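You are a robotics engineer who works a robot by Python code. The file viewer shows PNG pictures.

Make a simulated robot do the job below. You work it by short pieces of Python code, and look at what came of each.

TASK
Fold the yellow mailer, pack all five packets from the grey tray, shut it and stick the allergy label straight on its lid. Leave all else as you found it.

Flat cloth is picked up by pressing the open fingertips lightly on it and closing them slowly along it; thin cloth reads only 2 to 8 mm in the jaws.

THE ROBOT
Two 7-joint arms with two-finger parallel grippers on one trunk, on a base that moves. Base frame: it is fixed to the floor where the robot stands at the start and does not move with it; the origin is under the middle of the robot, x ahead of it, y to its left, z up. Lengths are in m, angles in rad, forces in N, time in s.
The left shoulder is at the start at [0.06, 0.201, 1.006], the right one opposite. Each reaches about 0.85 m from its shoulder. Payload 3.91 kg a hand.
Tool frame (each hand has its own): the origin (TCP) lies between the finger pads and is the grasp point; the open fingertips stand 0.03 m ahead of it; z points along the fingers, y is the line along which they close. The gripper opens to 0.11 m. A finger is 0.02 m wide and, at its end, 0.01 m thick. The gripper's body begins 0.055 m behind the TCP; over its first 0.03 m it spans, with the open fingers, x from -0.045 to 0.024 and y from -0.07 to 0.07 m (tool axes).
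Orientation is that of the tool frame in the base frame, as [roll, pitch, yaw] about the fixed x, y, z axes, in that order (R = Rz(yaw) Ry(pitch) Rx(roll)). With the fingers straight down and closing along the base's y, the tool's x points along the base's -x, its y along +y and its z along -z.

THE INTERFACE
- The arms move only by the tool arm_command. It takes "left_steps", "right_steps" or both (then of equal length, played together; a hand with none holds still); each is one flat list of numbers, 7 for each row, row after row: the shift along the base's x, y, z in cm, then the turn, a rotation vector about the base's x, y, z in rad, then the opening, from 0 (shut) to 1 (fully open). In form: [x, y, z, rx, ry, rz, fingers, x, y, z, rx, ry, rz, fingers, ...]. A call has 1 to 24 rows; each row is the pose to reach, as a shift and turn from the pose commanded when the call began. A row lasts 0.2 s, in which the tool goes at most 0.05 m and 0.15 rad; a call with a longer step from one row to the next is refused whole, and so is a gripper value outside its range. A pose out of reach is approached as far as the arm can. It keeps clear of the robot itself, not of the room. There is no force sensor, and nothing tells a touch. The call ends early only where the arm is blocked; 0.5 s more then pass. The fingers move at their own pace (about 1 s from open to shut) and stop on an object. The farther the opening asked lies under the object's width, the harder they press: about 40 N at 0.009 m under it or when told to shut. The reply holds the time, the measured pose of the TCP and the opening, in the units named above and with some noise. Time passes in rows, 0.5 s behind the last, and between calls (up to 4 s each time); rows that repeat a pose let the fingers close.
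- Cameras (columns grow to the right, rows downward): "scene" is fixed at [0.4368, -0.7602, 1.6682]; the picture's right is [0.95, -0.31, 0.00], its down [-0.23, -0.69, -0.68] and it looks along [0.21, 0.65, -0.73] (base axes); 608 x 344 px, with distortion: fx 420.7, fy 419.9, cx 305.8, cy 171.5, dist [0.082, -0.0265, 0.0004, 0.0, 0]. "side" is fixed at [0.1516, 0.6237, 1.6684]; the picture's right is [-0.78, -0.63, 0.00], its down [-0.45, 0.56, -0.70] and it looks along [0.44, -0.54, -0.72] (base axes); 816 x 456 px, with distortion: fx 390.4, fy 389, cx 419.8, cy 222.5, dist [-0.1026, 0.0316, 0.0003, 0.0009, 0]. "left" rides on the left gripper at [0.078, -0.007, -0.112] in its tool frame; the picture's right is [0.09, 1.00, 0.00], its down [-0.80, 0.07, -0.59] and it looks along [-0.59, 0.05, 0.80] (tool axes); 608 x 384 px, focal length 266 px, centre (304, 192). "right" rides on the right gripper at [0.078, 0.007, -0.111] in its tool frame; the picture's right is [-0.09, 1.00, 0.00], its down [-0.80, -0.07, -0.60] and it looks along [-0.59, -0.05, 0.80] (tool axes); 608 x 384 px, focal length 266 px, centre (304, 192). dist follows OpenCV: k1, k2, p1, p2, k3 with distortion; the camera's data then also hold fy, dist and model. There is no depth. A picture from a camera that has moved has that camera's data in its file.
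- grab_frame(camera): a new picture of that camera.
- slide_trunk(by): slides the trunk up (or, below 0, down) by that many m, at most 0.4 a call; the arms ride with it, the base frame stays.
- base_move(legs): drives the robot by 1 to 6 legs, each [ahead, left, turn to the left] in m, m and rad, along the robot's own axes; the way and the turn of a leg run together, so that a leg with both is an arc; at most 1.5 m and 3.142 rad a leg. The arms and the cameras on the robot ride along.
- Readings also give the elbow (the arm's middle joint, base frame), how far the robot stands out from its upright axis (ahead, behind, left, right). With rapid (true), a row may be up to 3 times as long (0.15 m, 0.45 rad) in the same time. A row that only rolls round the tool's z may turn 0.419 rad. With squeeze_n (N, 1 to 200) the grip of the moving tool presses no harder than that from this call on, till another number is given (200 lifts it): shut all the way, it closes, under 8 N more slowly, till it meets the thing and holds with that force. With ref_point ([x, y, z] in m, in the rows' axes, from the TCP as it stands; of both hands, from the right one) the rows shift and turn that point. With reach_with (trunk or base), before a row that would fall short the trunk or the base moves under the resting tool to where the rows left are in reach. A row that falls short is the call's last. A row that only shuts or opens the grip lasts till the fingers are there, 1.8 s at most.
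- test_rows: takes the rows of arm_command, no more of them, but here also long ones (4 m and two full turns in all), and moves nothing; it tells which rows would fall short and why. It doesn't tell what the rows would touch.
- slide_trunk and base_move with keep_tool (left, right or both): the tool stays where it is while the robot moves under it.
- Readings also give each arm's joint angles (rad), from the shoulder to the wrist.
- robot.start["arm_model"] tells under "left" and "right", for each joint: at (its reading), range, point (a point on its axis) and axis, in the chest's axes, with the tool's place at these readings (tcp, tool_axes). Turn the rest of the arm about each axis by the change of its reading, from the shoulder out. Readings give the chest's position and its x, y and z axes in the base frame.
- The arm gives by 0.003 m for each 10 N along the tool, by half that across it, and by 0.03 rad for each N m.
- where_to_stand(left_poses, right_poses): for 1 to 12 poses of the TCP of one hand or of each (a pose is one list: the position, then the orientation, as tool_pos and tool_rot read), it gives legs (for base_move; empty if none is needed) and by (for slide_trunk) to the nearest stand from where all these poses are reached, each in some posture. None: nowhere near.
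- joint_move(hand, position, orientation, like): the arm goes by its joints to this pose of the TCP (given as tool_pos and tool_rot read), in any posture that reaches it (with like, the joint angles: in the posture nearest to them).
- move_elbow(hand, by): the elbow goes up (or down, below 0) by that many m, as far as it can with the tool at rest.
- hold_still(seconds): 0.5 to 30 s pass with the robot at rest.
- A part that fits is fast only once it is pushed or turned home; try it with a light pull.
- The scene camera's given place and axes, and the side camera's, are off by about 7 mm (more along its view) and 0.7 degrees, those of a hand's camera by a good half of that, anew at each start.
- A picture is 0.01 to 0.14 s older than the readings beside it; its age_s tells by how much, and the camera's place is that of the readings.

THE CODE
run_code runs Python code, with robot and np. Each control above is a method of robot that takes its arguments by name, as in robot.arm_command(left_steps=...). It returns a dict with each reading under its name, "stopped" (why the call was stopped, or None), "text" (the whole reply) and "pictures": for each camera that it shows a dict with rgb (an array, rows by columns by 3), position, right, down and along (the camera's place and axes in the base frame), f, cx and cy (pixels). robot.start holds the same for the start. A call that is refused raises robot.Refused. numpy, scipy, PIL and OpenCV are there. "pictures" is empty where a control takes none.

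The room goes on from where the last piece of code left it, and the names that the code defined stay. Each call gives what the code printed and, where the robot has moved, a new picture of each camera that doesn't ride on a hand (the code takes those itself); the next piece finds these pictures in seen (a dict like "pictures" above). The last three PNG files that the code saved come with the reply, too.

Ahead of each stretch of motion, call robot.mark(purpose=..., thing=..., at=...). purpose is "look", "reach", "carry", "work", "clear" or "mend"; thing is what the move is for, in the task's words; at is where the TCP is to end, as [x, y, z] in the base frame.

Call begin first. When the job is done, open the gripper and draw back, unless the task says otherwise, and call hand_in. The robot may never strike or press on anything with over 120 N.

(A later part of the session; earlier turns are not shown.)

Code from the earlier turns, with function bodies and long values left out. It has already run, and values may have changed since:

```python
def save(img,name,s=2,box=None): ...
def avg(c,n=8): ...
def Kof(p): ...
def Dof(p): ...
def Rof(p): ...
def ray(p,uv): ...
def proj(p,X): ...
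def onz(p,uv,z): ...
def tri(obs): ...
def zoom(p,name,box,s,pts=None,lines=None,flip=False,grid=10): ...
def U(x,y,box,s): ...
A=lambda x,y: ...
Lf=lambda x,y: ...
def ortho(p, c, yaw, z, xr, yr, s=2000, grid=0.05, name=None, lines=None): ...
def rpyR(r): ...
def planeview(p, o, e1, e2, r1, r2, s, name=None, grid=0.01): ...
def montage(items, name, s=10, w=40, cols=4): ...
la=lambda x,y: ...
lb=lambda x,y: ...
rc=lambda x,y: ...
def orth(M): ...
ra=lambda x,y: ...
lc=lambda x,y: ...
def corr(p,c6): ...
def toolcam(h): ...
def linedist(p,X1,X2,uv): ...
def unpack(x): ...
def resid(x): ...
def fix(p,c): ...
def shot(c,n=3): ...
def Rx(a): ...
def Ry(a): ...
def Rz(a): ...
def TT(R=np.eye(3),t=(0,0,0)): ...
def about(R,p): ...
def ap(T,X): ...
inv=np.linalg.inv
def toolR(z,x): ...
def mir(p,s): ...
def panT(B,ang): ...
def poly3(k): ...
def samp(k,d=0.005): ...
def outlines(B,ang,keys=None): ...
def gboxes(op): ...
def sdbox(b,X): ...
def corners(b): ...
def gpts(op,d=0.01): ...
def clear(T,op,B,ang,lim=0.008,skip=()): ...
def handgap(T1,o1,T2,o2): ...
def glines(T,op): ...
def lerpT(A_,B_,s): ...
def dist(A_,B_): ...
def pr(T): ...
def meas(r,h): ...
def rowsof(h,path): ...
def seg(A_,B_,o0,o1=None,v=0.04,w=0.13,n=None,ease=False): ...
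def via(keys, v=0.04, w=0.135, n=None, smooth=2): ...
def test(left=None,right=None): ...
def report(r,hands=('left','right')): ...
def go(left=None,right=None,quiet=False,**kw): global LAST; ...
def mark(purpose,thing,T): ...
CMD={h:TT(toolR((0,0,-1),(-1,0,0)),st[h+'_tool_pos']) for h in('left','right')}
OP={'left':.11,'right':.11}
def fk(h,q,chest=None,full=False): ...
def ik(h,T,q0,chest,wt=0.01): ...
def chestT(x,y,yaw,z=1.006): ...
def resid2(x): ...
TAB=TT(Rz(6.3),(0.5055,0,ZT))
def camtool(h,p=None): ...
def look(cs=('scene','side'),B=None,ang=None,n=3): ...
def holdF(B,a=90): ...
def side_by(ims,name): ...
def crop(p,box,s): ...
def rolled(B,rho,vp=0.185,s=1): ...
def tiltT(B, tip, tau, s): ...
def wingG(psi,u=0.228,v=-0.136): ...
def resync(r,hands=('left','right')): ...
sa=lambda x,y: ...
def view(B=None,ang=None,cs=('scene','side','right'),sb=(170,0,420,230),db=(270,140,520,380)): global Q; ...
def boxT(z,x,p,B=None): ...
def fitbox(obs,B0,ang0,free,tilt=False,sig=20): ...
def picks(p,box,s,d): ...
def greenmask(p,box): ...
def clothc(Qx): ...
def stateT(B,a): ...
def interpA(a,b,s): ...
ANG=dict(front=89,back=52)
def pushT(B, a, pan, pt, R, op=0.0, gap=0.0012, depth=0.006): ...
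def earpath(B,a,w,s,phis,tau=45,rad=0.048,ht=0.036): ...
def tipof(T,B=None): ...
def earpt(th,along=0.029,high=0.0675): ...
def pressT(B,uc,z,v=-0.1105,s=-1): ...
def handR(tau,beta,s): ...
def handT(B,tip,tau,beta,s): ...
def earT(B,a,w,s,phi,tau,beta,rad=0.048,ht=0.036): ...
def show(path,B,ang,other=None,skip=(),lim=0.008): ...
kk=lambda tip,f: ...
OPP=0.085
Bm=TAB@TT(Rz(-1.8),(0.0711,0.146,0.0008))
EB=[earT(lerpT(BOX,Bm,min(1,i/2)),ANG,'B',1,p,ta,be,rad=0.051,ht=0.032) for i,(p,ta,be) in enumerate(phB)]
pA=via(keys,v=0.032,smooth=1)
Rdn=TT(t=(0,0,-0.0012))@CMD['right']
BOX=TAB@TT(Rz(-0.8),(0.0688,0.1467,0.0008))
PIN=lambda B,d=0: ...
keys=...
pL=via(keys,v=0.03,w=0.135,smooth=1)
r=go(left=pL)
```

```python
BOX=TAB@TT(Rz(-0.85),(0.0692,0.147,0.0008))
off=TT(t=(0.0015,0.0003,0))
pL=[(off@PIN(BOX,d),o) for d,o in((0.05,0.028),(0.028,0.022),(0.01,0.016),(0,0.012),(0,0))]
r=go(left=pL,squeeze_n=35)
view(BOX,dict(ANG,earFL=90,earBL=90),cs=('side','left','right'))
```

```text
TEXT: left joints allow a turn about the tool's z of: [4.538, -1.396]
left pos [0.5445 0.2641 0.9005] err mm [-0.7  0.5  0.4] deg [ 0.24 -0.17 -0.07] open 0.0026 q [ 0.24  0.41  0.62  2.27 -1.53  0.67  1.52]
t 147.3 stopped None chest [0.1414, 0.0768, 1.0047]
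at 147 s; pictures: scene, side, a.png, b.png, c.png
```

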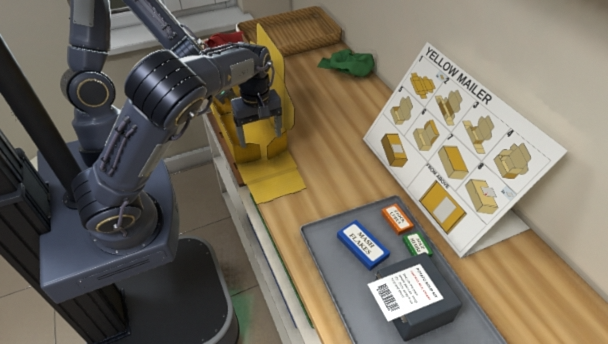

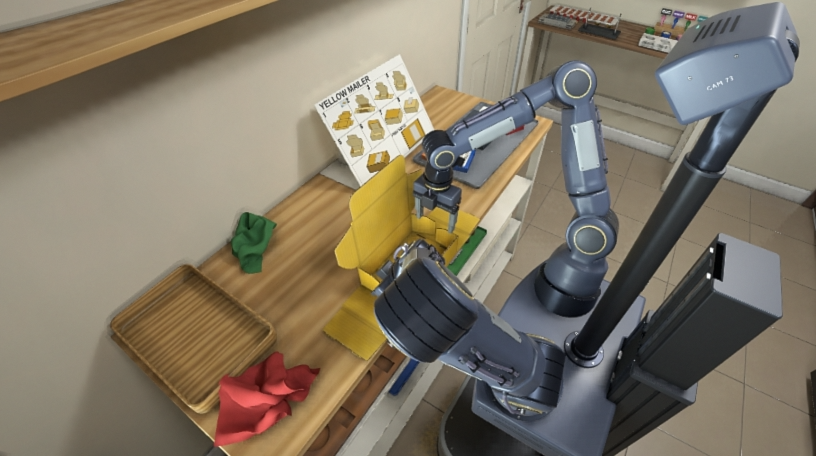

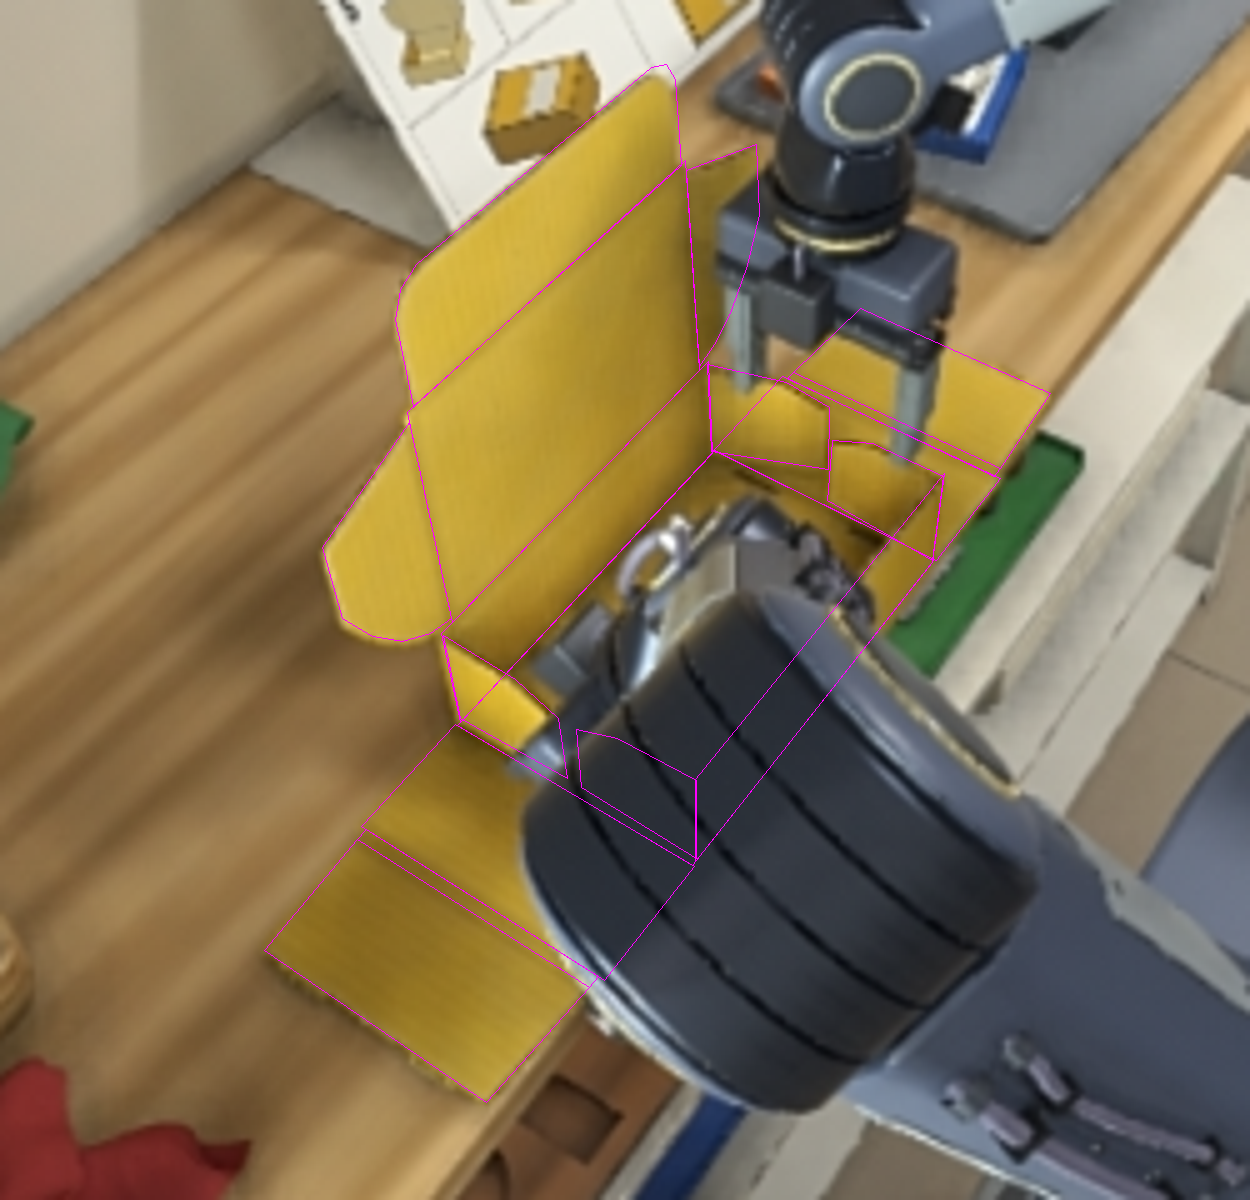

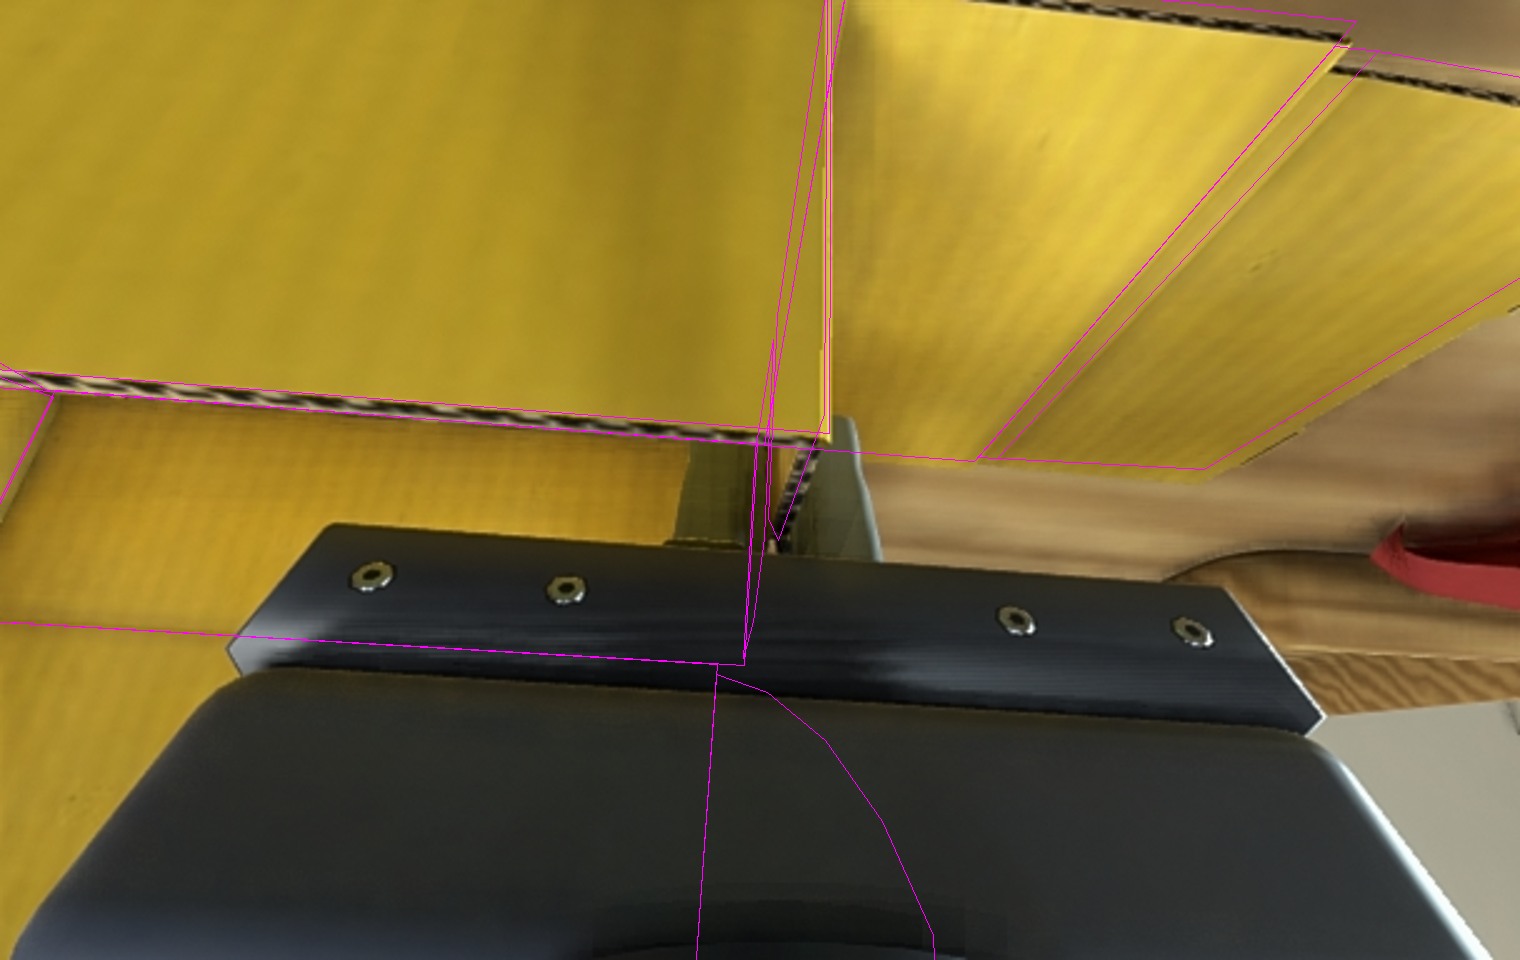

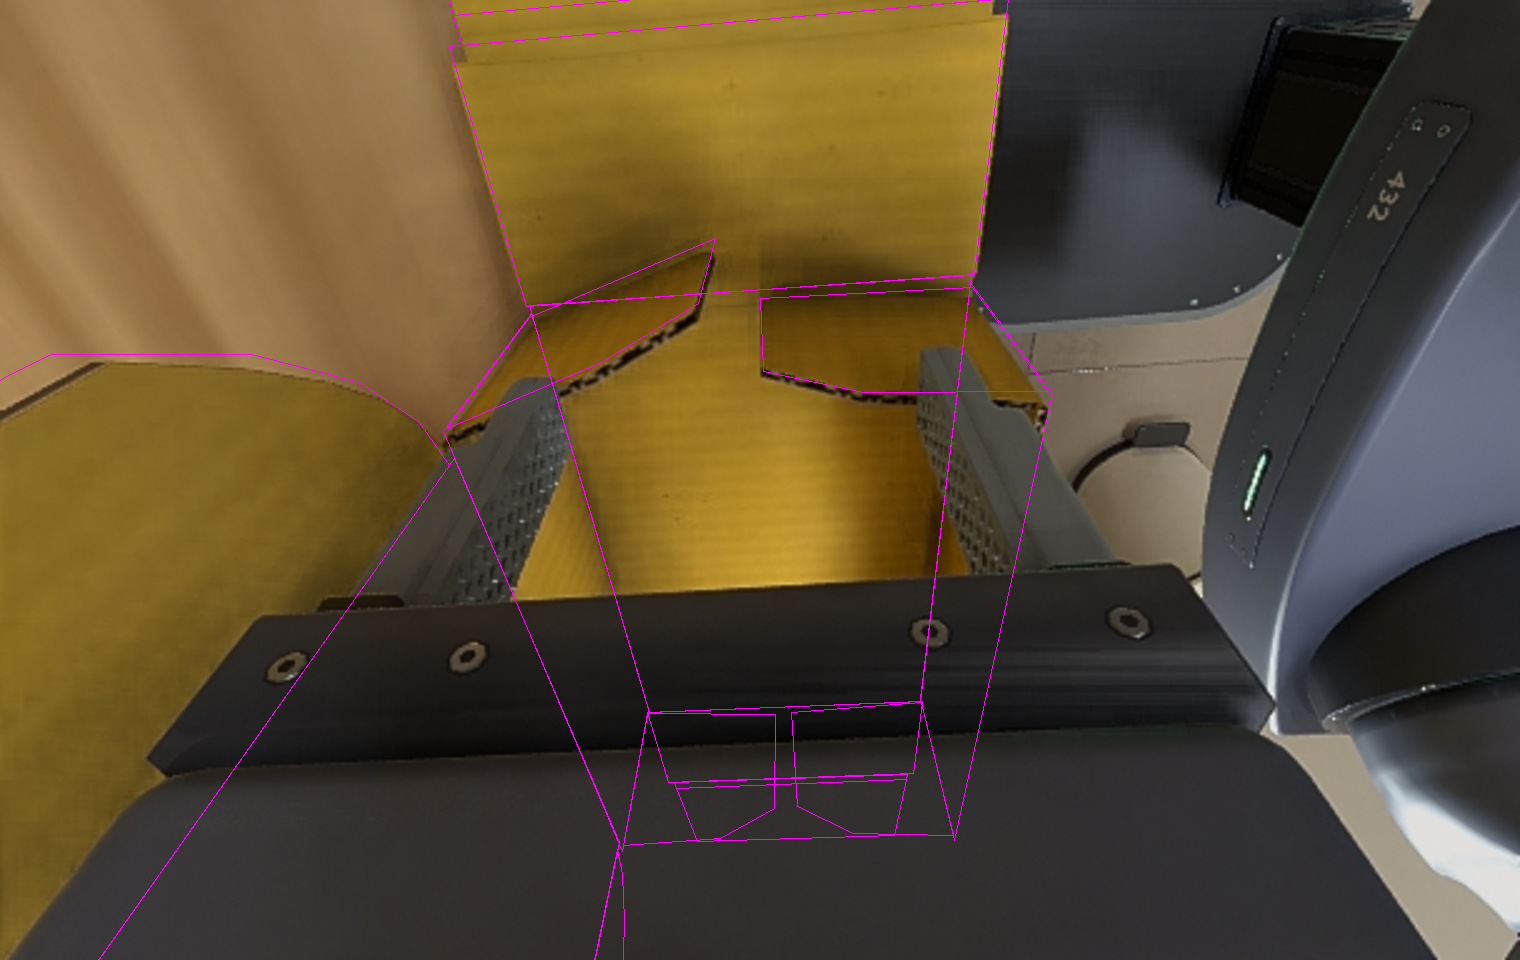

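```python
ANG.update(earFL=90,earBL=90,earFR=86,earBR=71)
GP=inv(BOX)@CMD['left']
R0=CMD['right']
phB=[(66,45,8),(86,46,11),(104,48,14),(120,50,18),(135,50,22),(149,50,25)]
EB=[earT(BOX,ANG,'B',-1,p,ta,be,rad=0.05,ht=0.032) for (p,ta,be) in phB]
def mixT(Ta,Tb,f,tip,B=None):
    R=lerpT(Ta,Tb,f)[:3,:3]; return TT(R,ap(BOX if B is None else B,tip)-0.03*R[:,2])
keys=[(R0,OPP),(TT(t=(0,0,0.016))@R0,OPP),(mixT(R0,EB[0],0.35,(0.0,-0.135,0.088)),0.04),(mixT(R0,EB[0],0.8,(0.018,-0.165,0.06)),0.0),(mixT(R0,EB[0],1,(0.03,-0.158,0.036)),0),(EB[0],0)]
pA=via(keys,v=0.03,w=0.14,smooth=1)
pA=[(TT(t=(0,0,0.012))@R0,OPP)]+pA[1:]
show(pA,BOX,ANG,'left',lim=0.012)
for (p,_,_),T in zip(phB,EB): print(p,tipof(T),clear(T,0,BOX,dict(ANG,earBR=p),lim=0.012),round(handgap(T,0,CMD['left'],0.002),3))
pR=pA+[(T,0) for T in EB[1:]]
print(len(pR),test(right=pR))
```

```text
[ 0.0013 -0.1145  0.0756] 0.085 {'tip+:earFR': 7.3, 'tip-:earBR': 7.1} 0.117
[ 0.0003 -0.1227  0.0826] 0.0673 {'joint:tuck': 7.6} 0.139
[-0.     -0.1275  0.0845] 0.0569 {'body:wingR': 10.2} 0.149
[-0.0001 -0.1322  0.0866] 0.0464 {'body:wingR': 8.1} 0.16
[ 0.0011 -0.1371  0.0858] 0.0372 {'body:wingR': 8.9, 'pod:wingR': 11.8} 0.172
[ 0.0038 -0.1423  0.0807] 0.0299 {'pod:wingR': 7.1} 0.178
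[ 0.0069 -0.1476  0.0755] 0.0227 {} 0.186
[ 0.0102 -0.153   0.0705] 0.0154 {} 0.194
[ 0.0137 -0.1586  0.0655] 0.0082 {} 0.204
[ 0.0176 -0.1636  0.0602] 0.0015 {} 0.214
[ 0.0222 -0.1623  0.0514] 0.0 {} 0.217
[ 0.0271 -0.1594  0.0416] 0.0 {} 0.218
[ 0.0335 -0.1407  0.0288] 0.0 {'tip+:earBR': 6.4} 0.204
66 [ 0.0335 -0.1407  0.0288] {'tip+:earBR': 2.2, 'tip-:earBR': 7.9} 0.204
86 [ 0.0242 -0.1225  0.0292] {'tip+:earBR': 1.4, 'tip-:earBR': 8.1} 0.185
104 [ 0.0215 -0.1074  0.0295] {'tip+:earFR': 11.7, 'fin+:earFR': 10.5, 'tip+:earBR': 2.0, 'tip-:earBR': 7.3} 0.171
120 [ 0.0229 -0.0936  0.0296] {'tip+:earFR': 11.3, 'fin+:earFR': 8.9, 'tip+:earBR': 1.6, 'tip-:earBR': 5.4} 0.159
135 [ 0.0283 -0.0807  0.0296] {'fin+:earFR': 11.6, 'tip+:earBR': 2.0, 'tip-:earBR': 3.9} 0.149
149 [ 0.037  -0.0698  0.0295] {'tip+:earBR': 1.4, 'tip-:earBR': 1.6} 0.142
18 every row is in reach
at 147 s; pictures: scene, side
```

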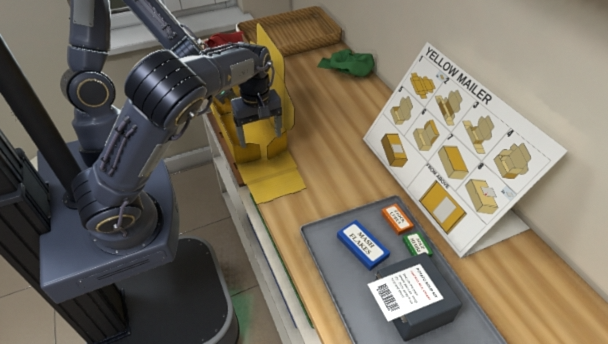

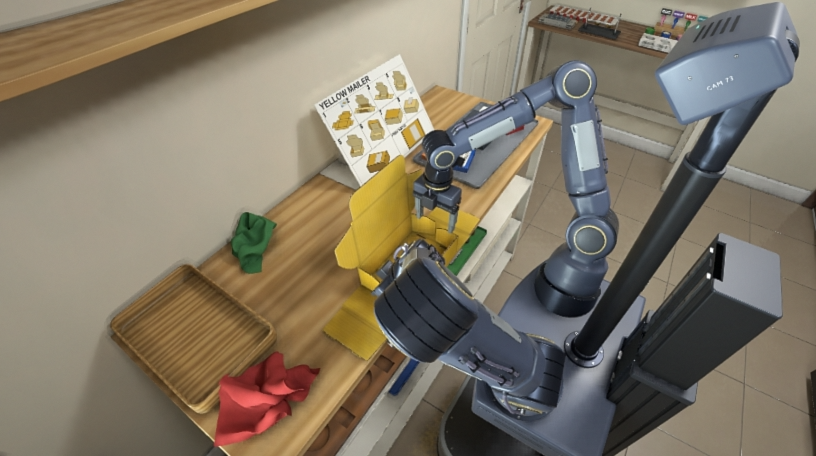

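```python
mark('work','yellow mailer: bend the right back ear in to square',pR[-1][0])
r=go(right=pR[:2])
view(BOX,ANG,cs=('scene','side','right')); report(r)
```

```text
Traceback (most recent call last):
  File "code77", line 2, in <module>
    r=go(right=pR[:2])
Refused: row 2 steps farther than a row can; nothing moved
at 147 s; pictures: scene, side
```

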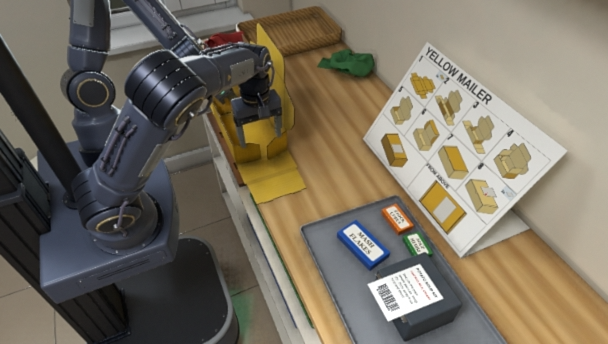

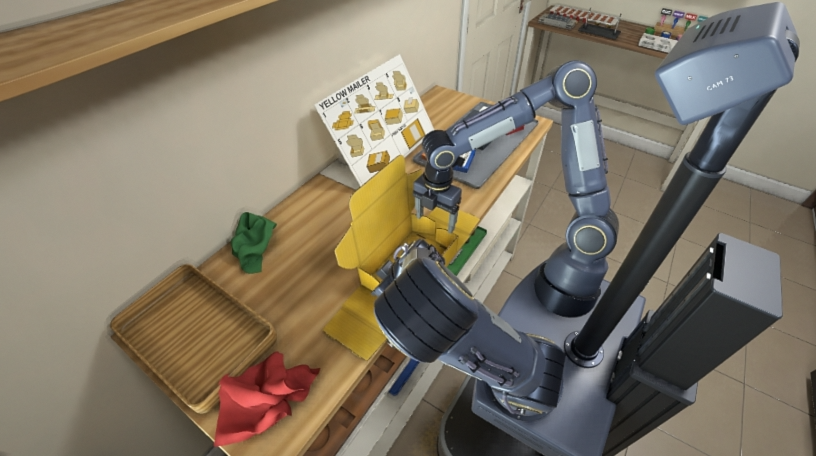

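```python
def fill(h,path,v=0.047,w=0.147):
    out=[]; P,o=CMD[h],OP[h]
    for T,op in path:
        out+=seg(P,T,o,op,v=v,w=w); P,o=T,op
    return out
pR=fill('right',pR); print(len(pR))
r=go(right=pR[:2])
view(BOX,ANG,cs=('scene','side','right')); report(r)
```

```text
19
TEXT: right joints allow a turn about the tool's z of: [5.061, -2.793]
right pos [0.5692 0.0329 0.9702] err mm [-2.  -1.4  1.1] deg [ 0.21 -0.3  -0.55] open 0.0759 q [ 0.01  0.48  0.53  1.76 -0.52  1.18 -0.72]
t 148.2 stopped None chest [0.1421, 0.0776, 1.0068]
left pos [0.5441 0.2644 0.9   ] err mm [-1.1  0.8 -0.1] deg [ 0.08 -0.02 -0.16] open 0.0024 q [ 0.24  0.41  0.62  2.28 -1.53  0.67  1.53]
right pos [0.5692 0.0329 0.9702] err mm [-2.  -1.4  1.1] deg [ 0.21 -0.3  -0.55] open 0.0759 q [ 0.01  0.48  0.53  1.76 -0.52  1.18 -0.72]
t 148.2 stopped None chest [0.1421, 0.0776, 1.0068]
at 148 s; pictures: scene, side, a.png, b.png, c.png
```

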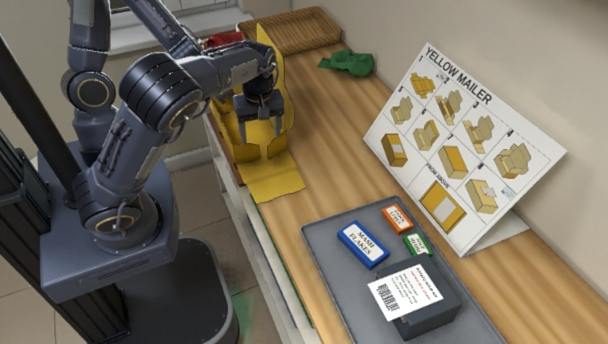

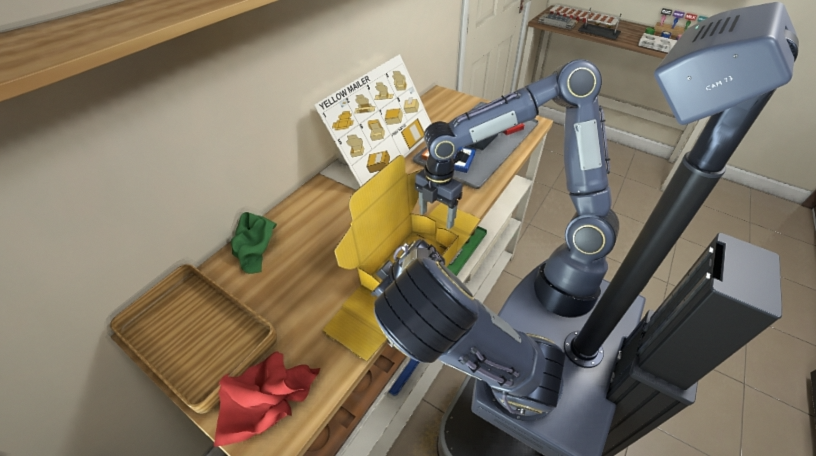

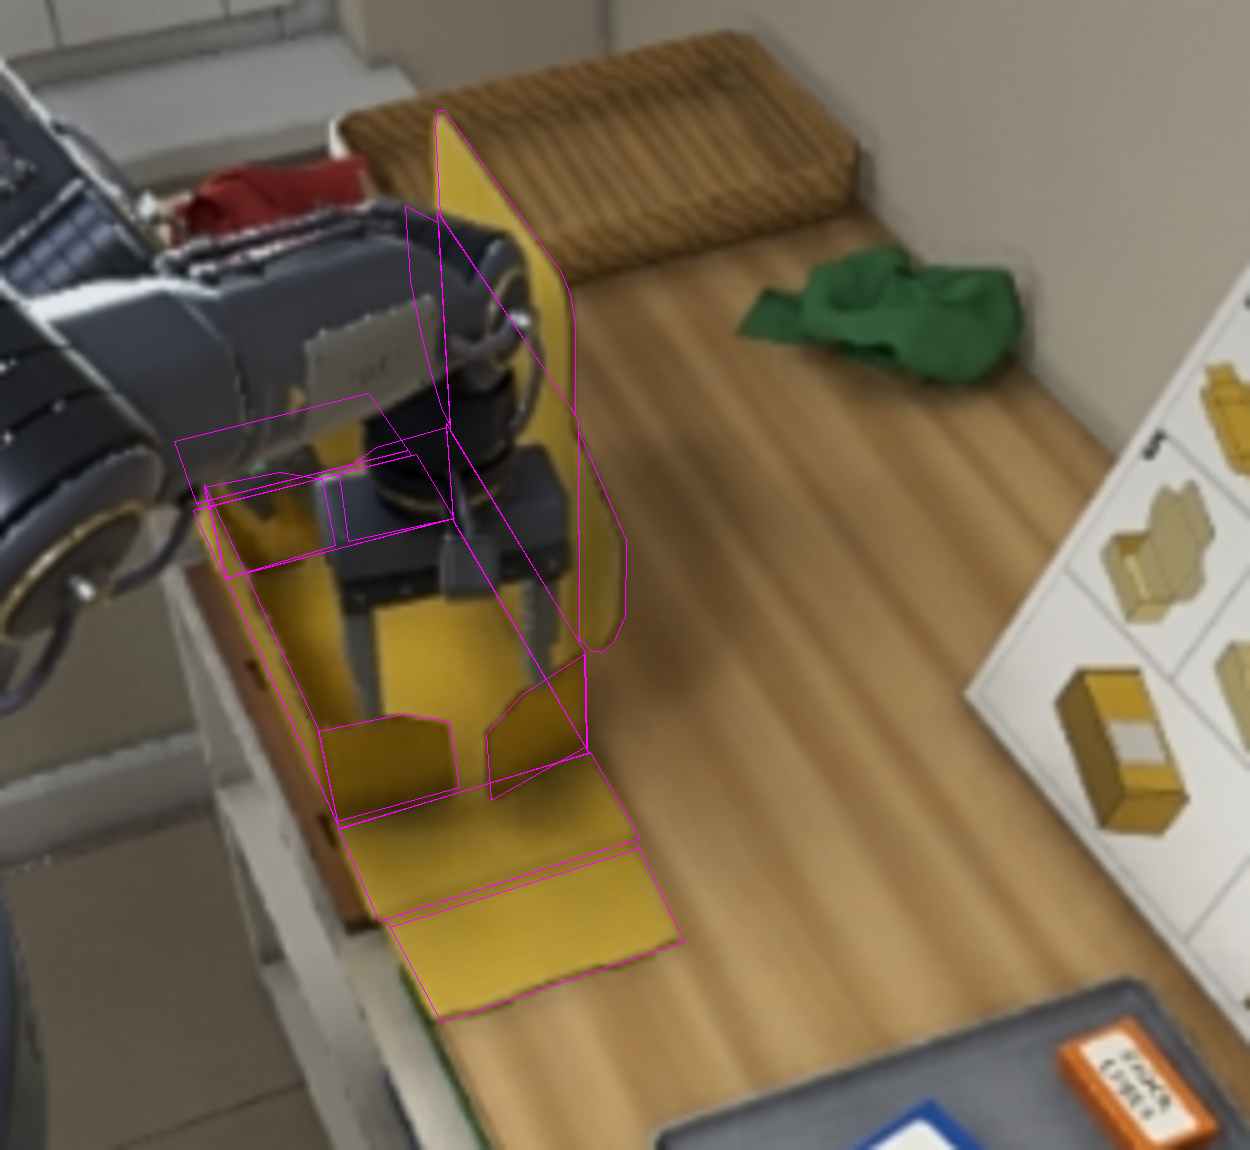

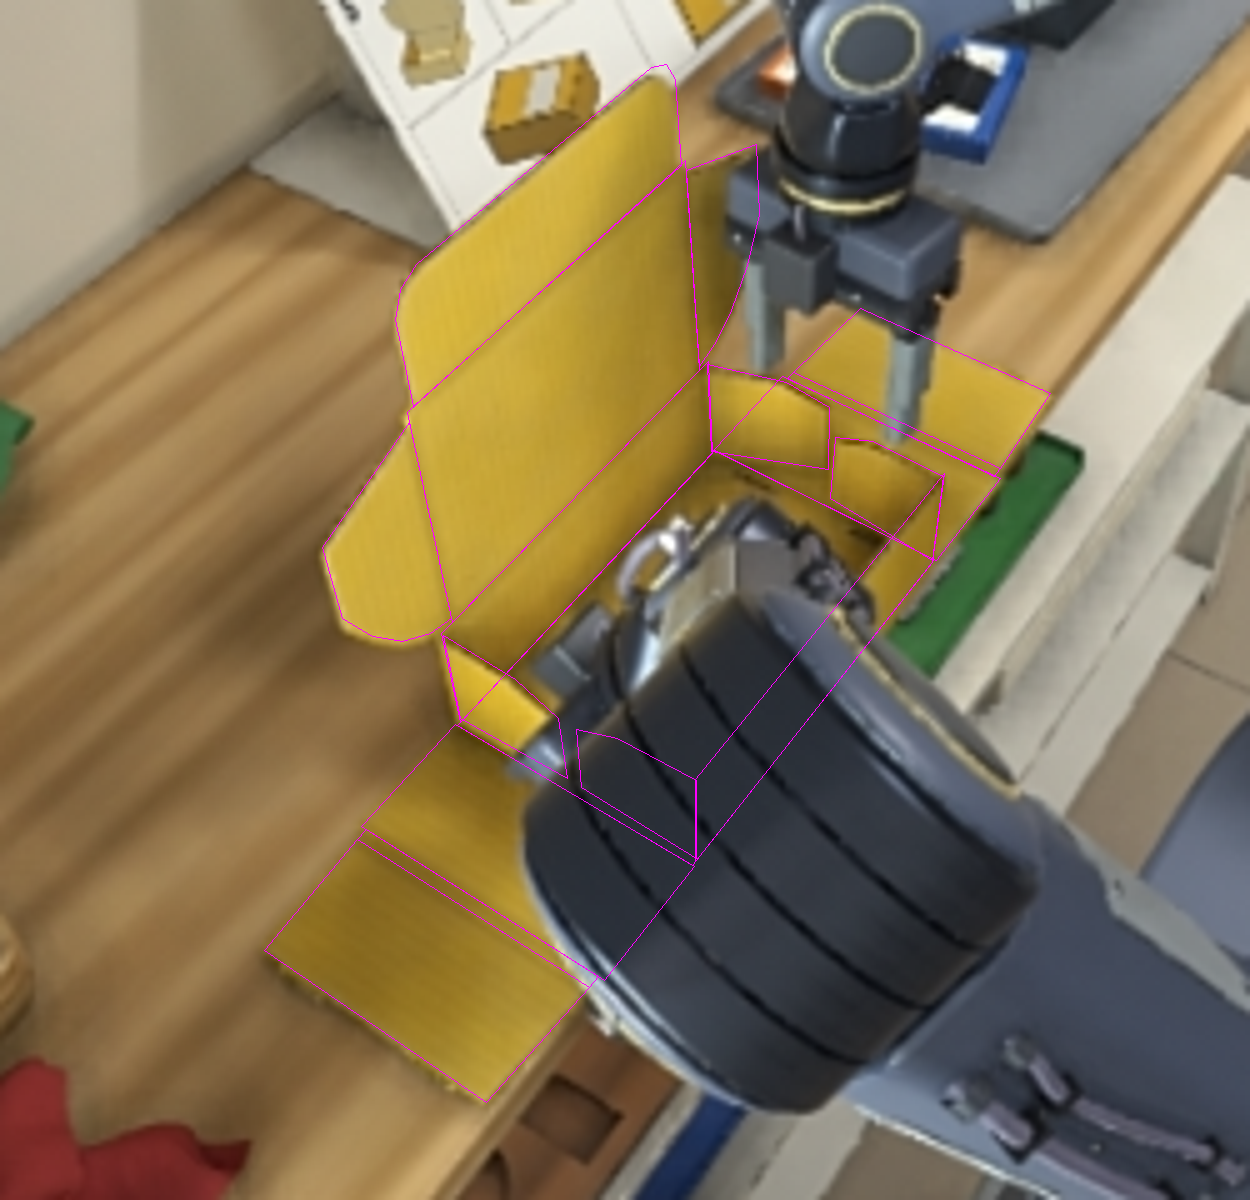

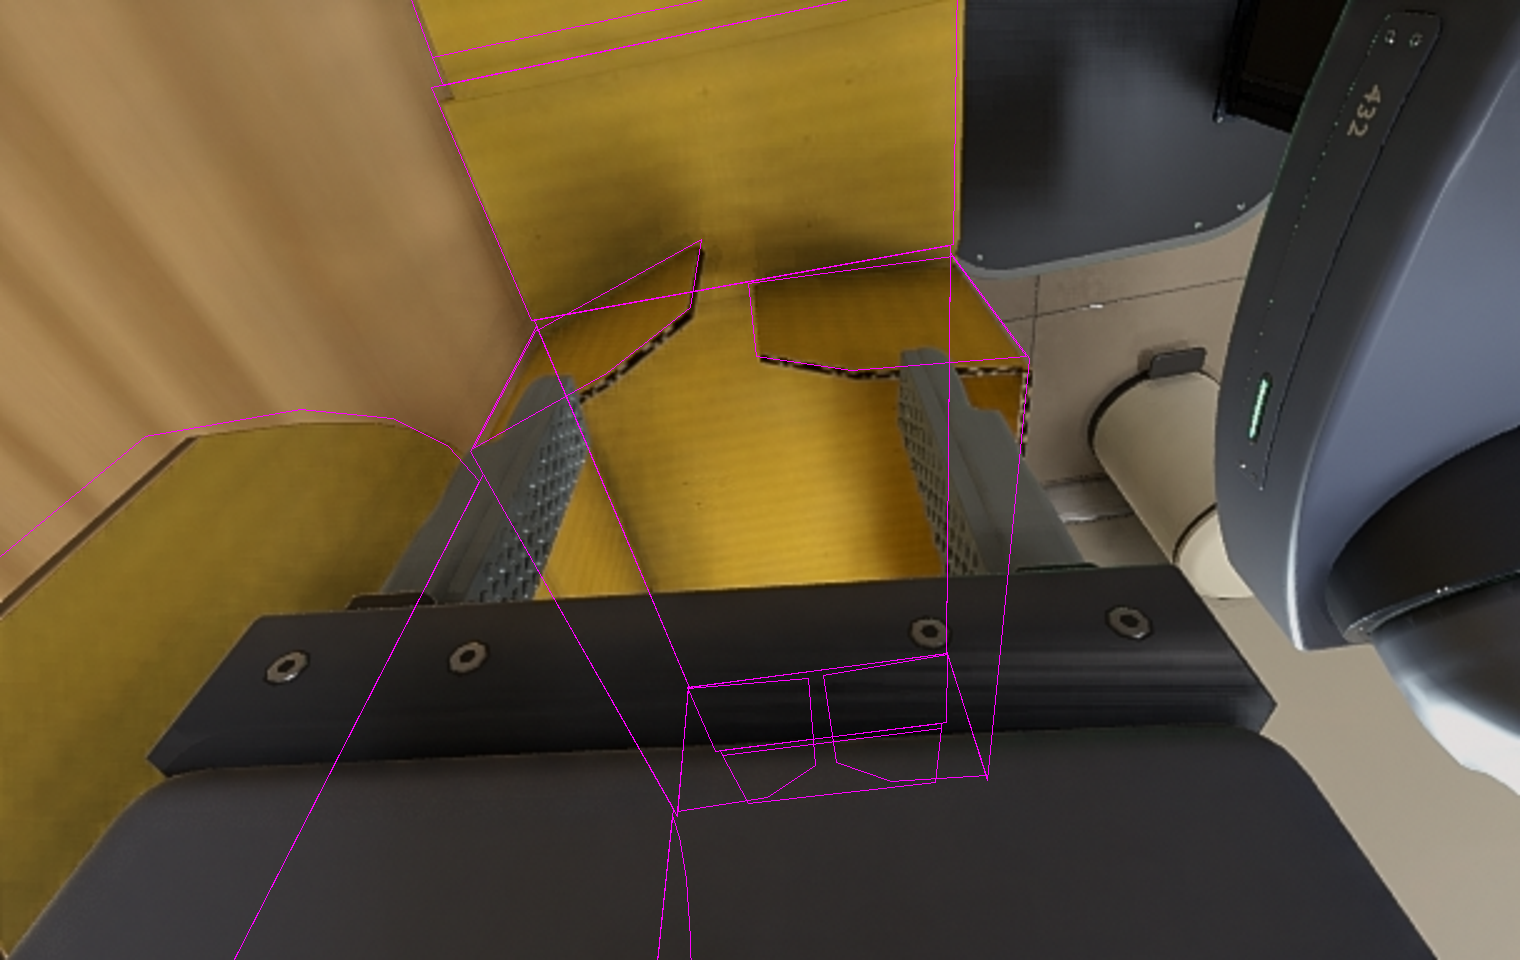

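```python
r=go(right=pR[2:])
r=robot.hold_still(seconds=14); LAST=r; report(r)
view(BOX,dict(ANG,earBR=149),cs=('scene','side','right'))
```

```text
TEXT: right joints allow a turn about the tool's z of: [4.363, -3.84]
right pos [0.5933 0.0617 0.9089] err mm [-2.4 -2.4  1.9] deg [-0.34  0.27 -0.23] open 0.0000 q [ 0.62  0.64  0.74  2.08  0.48  0.3  -0.74]
t 152.1 stopped None chest [0.1421, 0.0773, 1.0067]
left pos [0.544  0.264  0.9002] err mm [-1.2  0.4  0.1] deg [ 0.14 -0.07 -0.07] open 0.0024 q [ 0.24  0.41  0.62  2.28 -1.53  0.67  1.53]
right pos [0.5936 0.0615 0.9073] err mm [-2.1 -2.6  0.3] deg [-0.35  0.39 -0.35] open 0.0000 q [ 0.62  0.64  0.74  2.08  0.48  0.29 -0.74]
t 166.1 stopped None chest [0.1422, 0.0772, 1.0067]
at 166 s; pictures: scene, side, a.png, b.png, c.png
```

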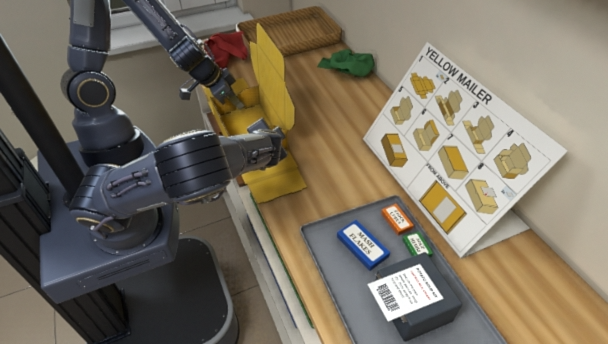

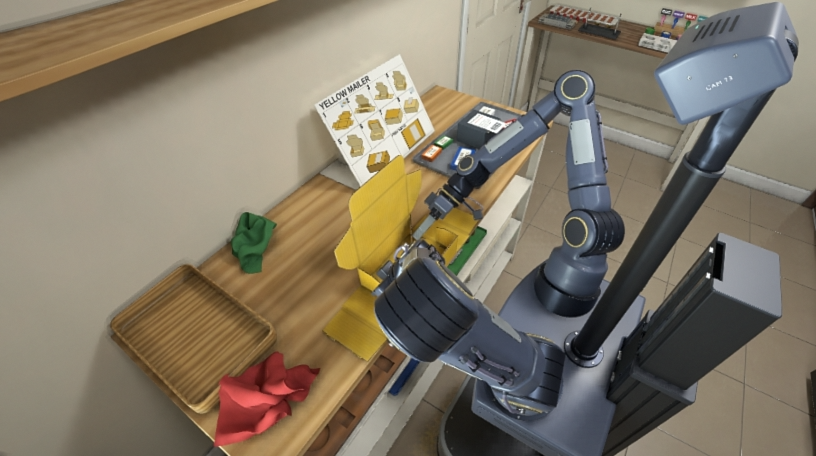

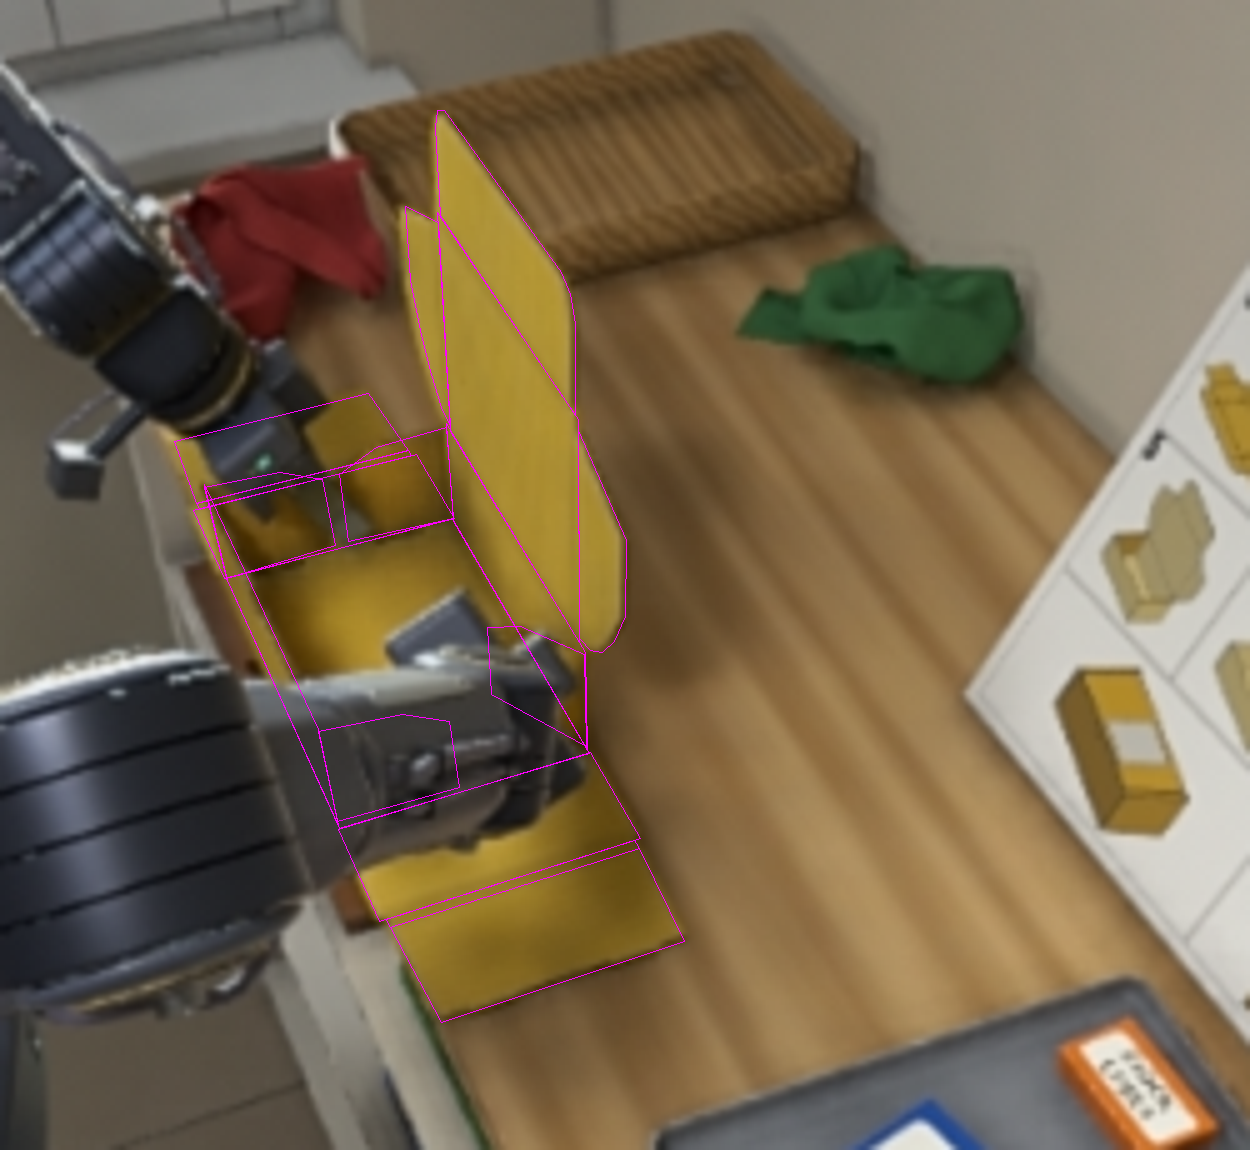

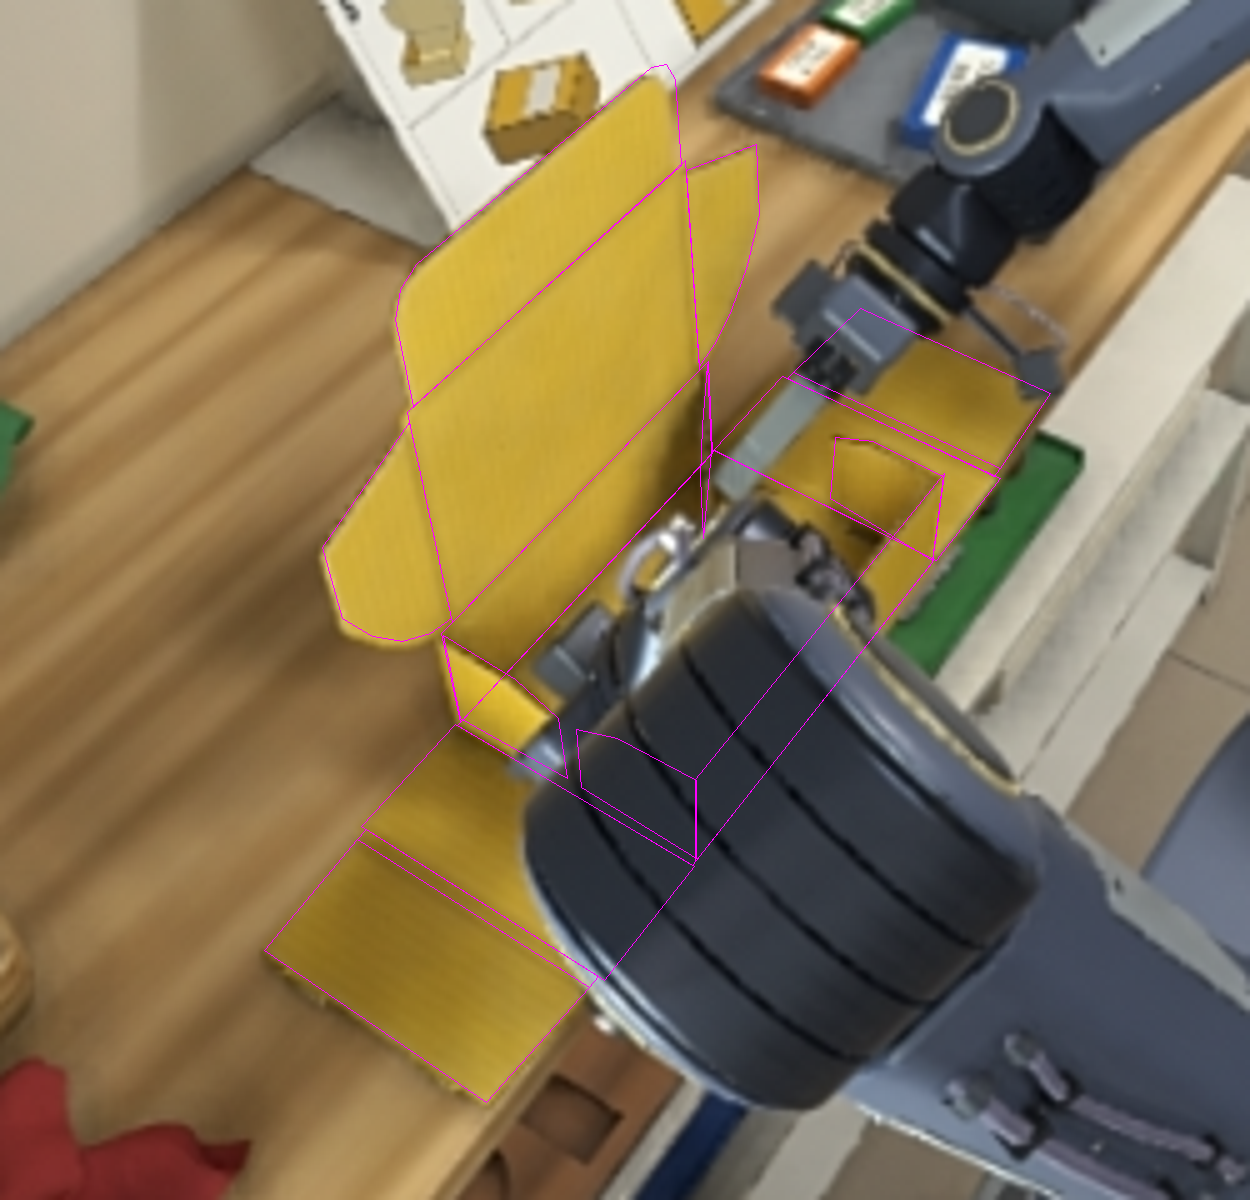

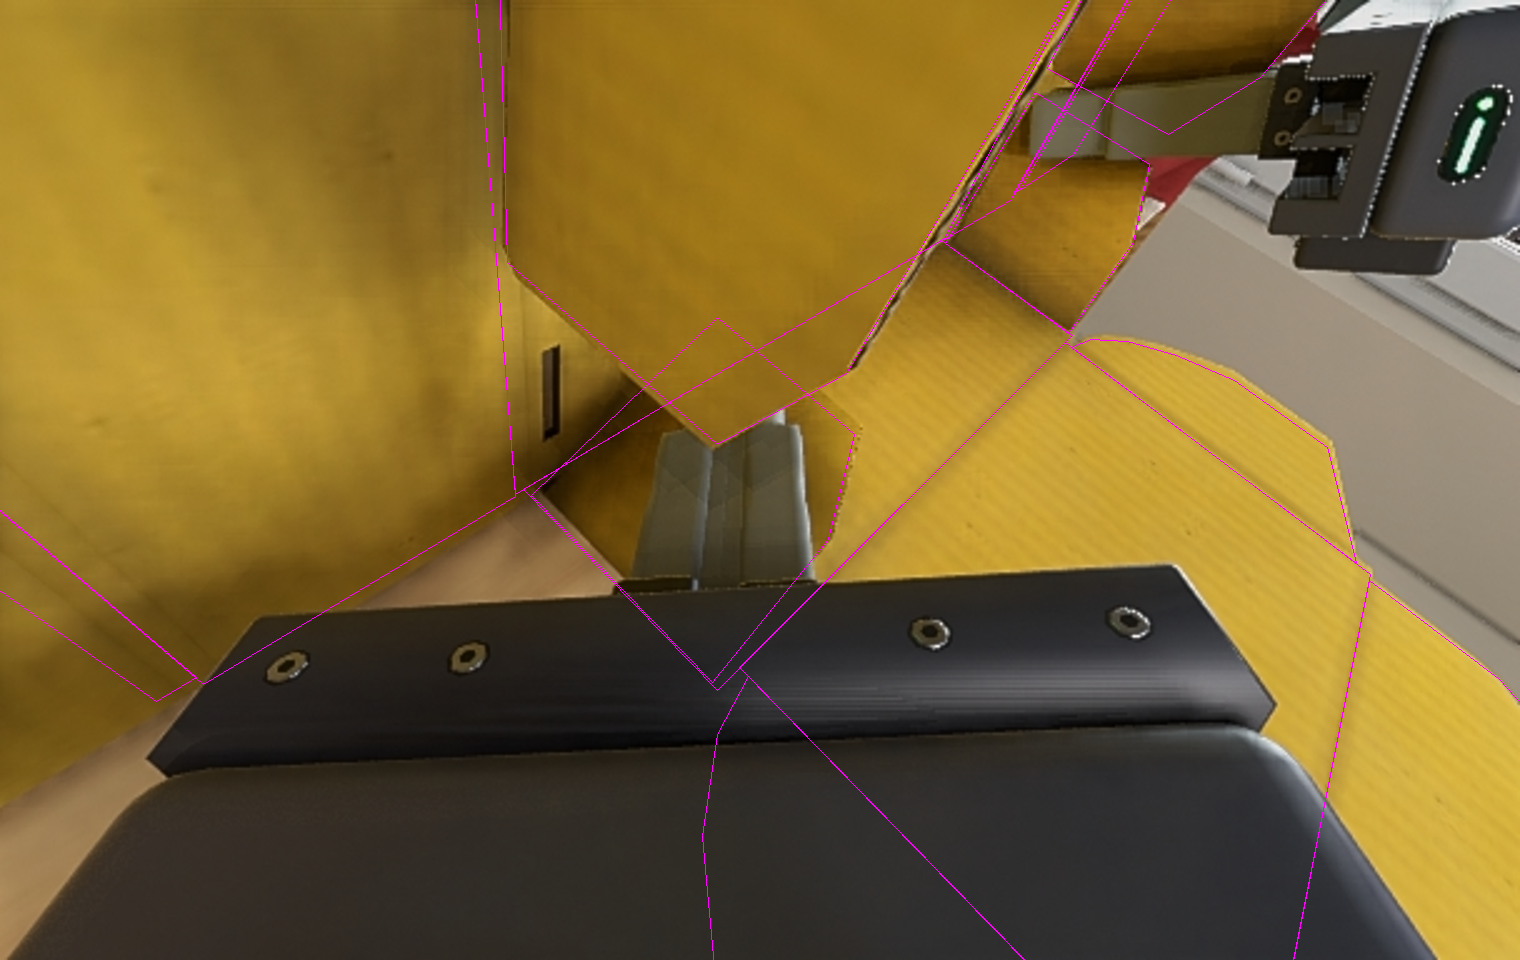

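```python
ANG.update(earBR=90)
B0=BOX.copy(); BN=TAB@TT(t=(0.082,0.147,0.0008))
BR=TT(t=(0,0,0.001))@rolled(BN,8,vp=0.1135)
keys=[(CMD['right'],0),(handT(B0,(0.02,-0.10,0.032),49,20,-1),0),(handT(B0,(0.01,-0.15,0.05),47,12,-1),0),(handT(BN,(0,-0.225,0.075),45,4,-1),0),(handT(BN,(0,-0.287,0.062),45,0,-1),0),(handT(BN,(0,-0.283,0.018),45,0,-1),0)]
pR=via(keys,v=0.033,smooth=1); n=len(pR)
fs=[min(1,max(0,(i+1-4)/(n-4))) for i in range(n)]
Bs=[lerpT(B0,BR,f*f*(3-2*f)) for f in fs]
pL=[(B@GP,0) for B in Bs]
for (T,op),B in zip(pR,Bs): print(tipof(T,BN),clear(T,op,B,ANG,lim=0.015), 'minY',ap(inv(TAB)@T,gpts(0))[:,1].min().round(3))
print(n,test(left=pL,right=pR))
```

```text
[ 0.0086 -0.0968  0.0323] {'tip+:earFR': 9.4, 'fin+:earFR': 8.2, 'tip-:earFR': 12.1, 'fin-:earFR': 12.1, 'tip+:earBR': -4.6, 'fin+:earBR': -1.4, 'tip-:earBR': -4.3, 'fin-:earBR': 7.1} minY -0.205
[ 0.0006 -0.1244  0.0407] {'tip+:earFR': 9.1, 'tip-:earFR': 13.8, 'tip+:earBR': 7.4, 'tip-:earBR': 13.7} minY -0.23
[-0.004  -0.1522  0.0506] {} minY -0.255
[-0.003  -0.1803  0.06  ] {} minY -0.281
[-0.0011 -0.2084  0.0693] {} minY -0.307
[-0.     -0.2377  0.072 ] {} minY -0.335
[ 0.     -0.2667  0.0662] {} minY -0.364
[ 0.     -0.2854  0.0476] {} minY -0.382
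[ 0.    -0.283  0.018] {'table': 12.1} minY -0.38
9 every row is in reach
at 166 s; pictures: scene, side
```

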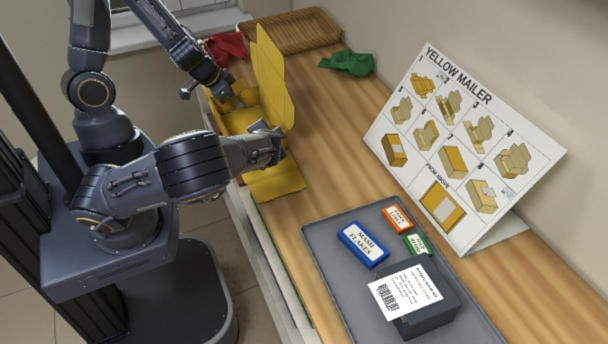

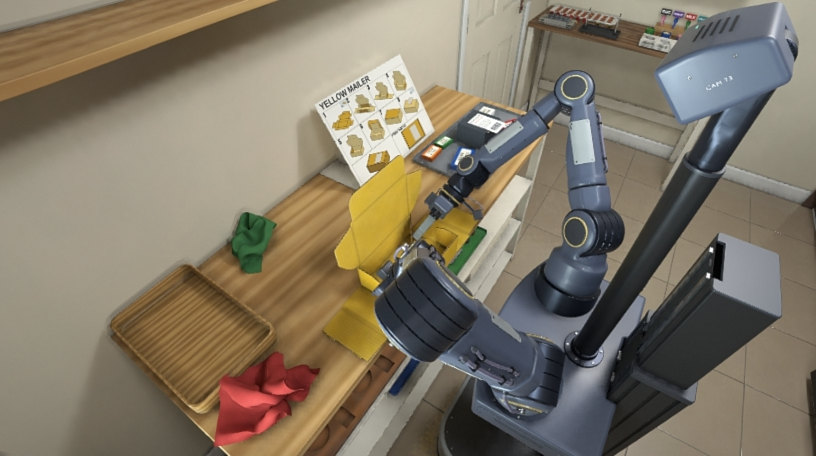

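```python
mark('reach','yellow mailer: under the right side panel',pR[-1][0])
r=go(left=pL,right=pR)
BOX=BN
view(BR,dict(ANG,outL=8),cs=('scene','side','right'))
```

```text
TEXT: left joints allow a turn about the tool's z of: [4.363, -1.571] | right joints allow a turn about the tool's z of: [3.84, -3.491]
left pos [0.5556 0.2696 0.901 ] err mm [-0.1 -0.8 -0.1] deg [ 0.26  0.28 -0.03] open 0.0024 q [ 0.34  0.39  0.62  2.25 -1.48  0.5   1.46]
right pos [ 0.6011 -0.1495  0.9005] err mm [-3.2 -2.2  1.2] deg [-0.06  0.17  0.04] open 0.0000 q [ 0.76  0.54  0.39  1.68  0.22  1.14 -0.51]
t 168.3 stopped None chest [0.1406, 0.0769, 1.0064]
at 168 s; pictures: scene, side, a.png, b.png, c.png
```

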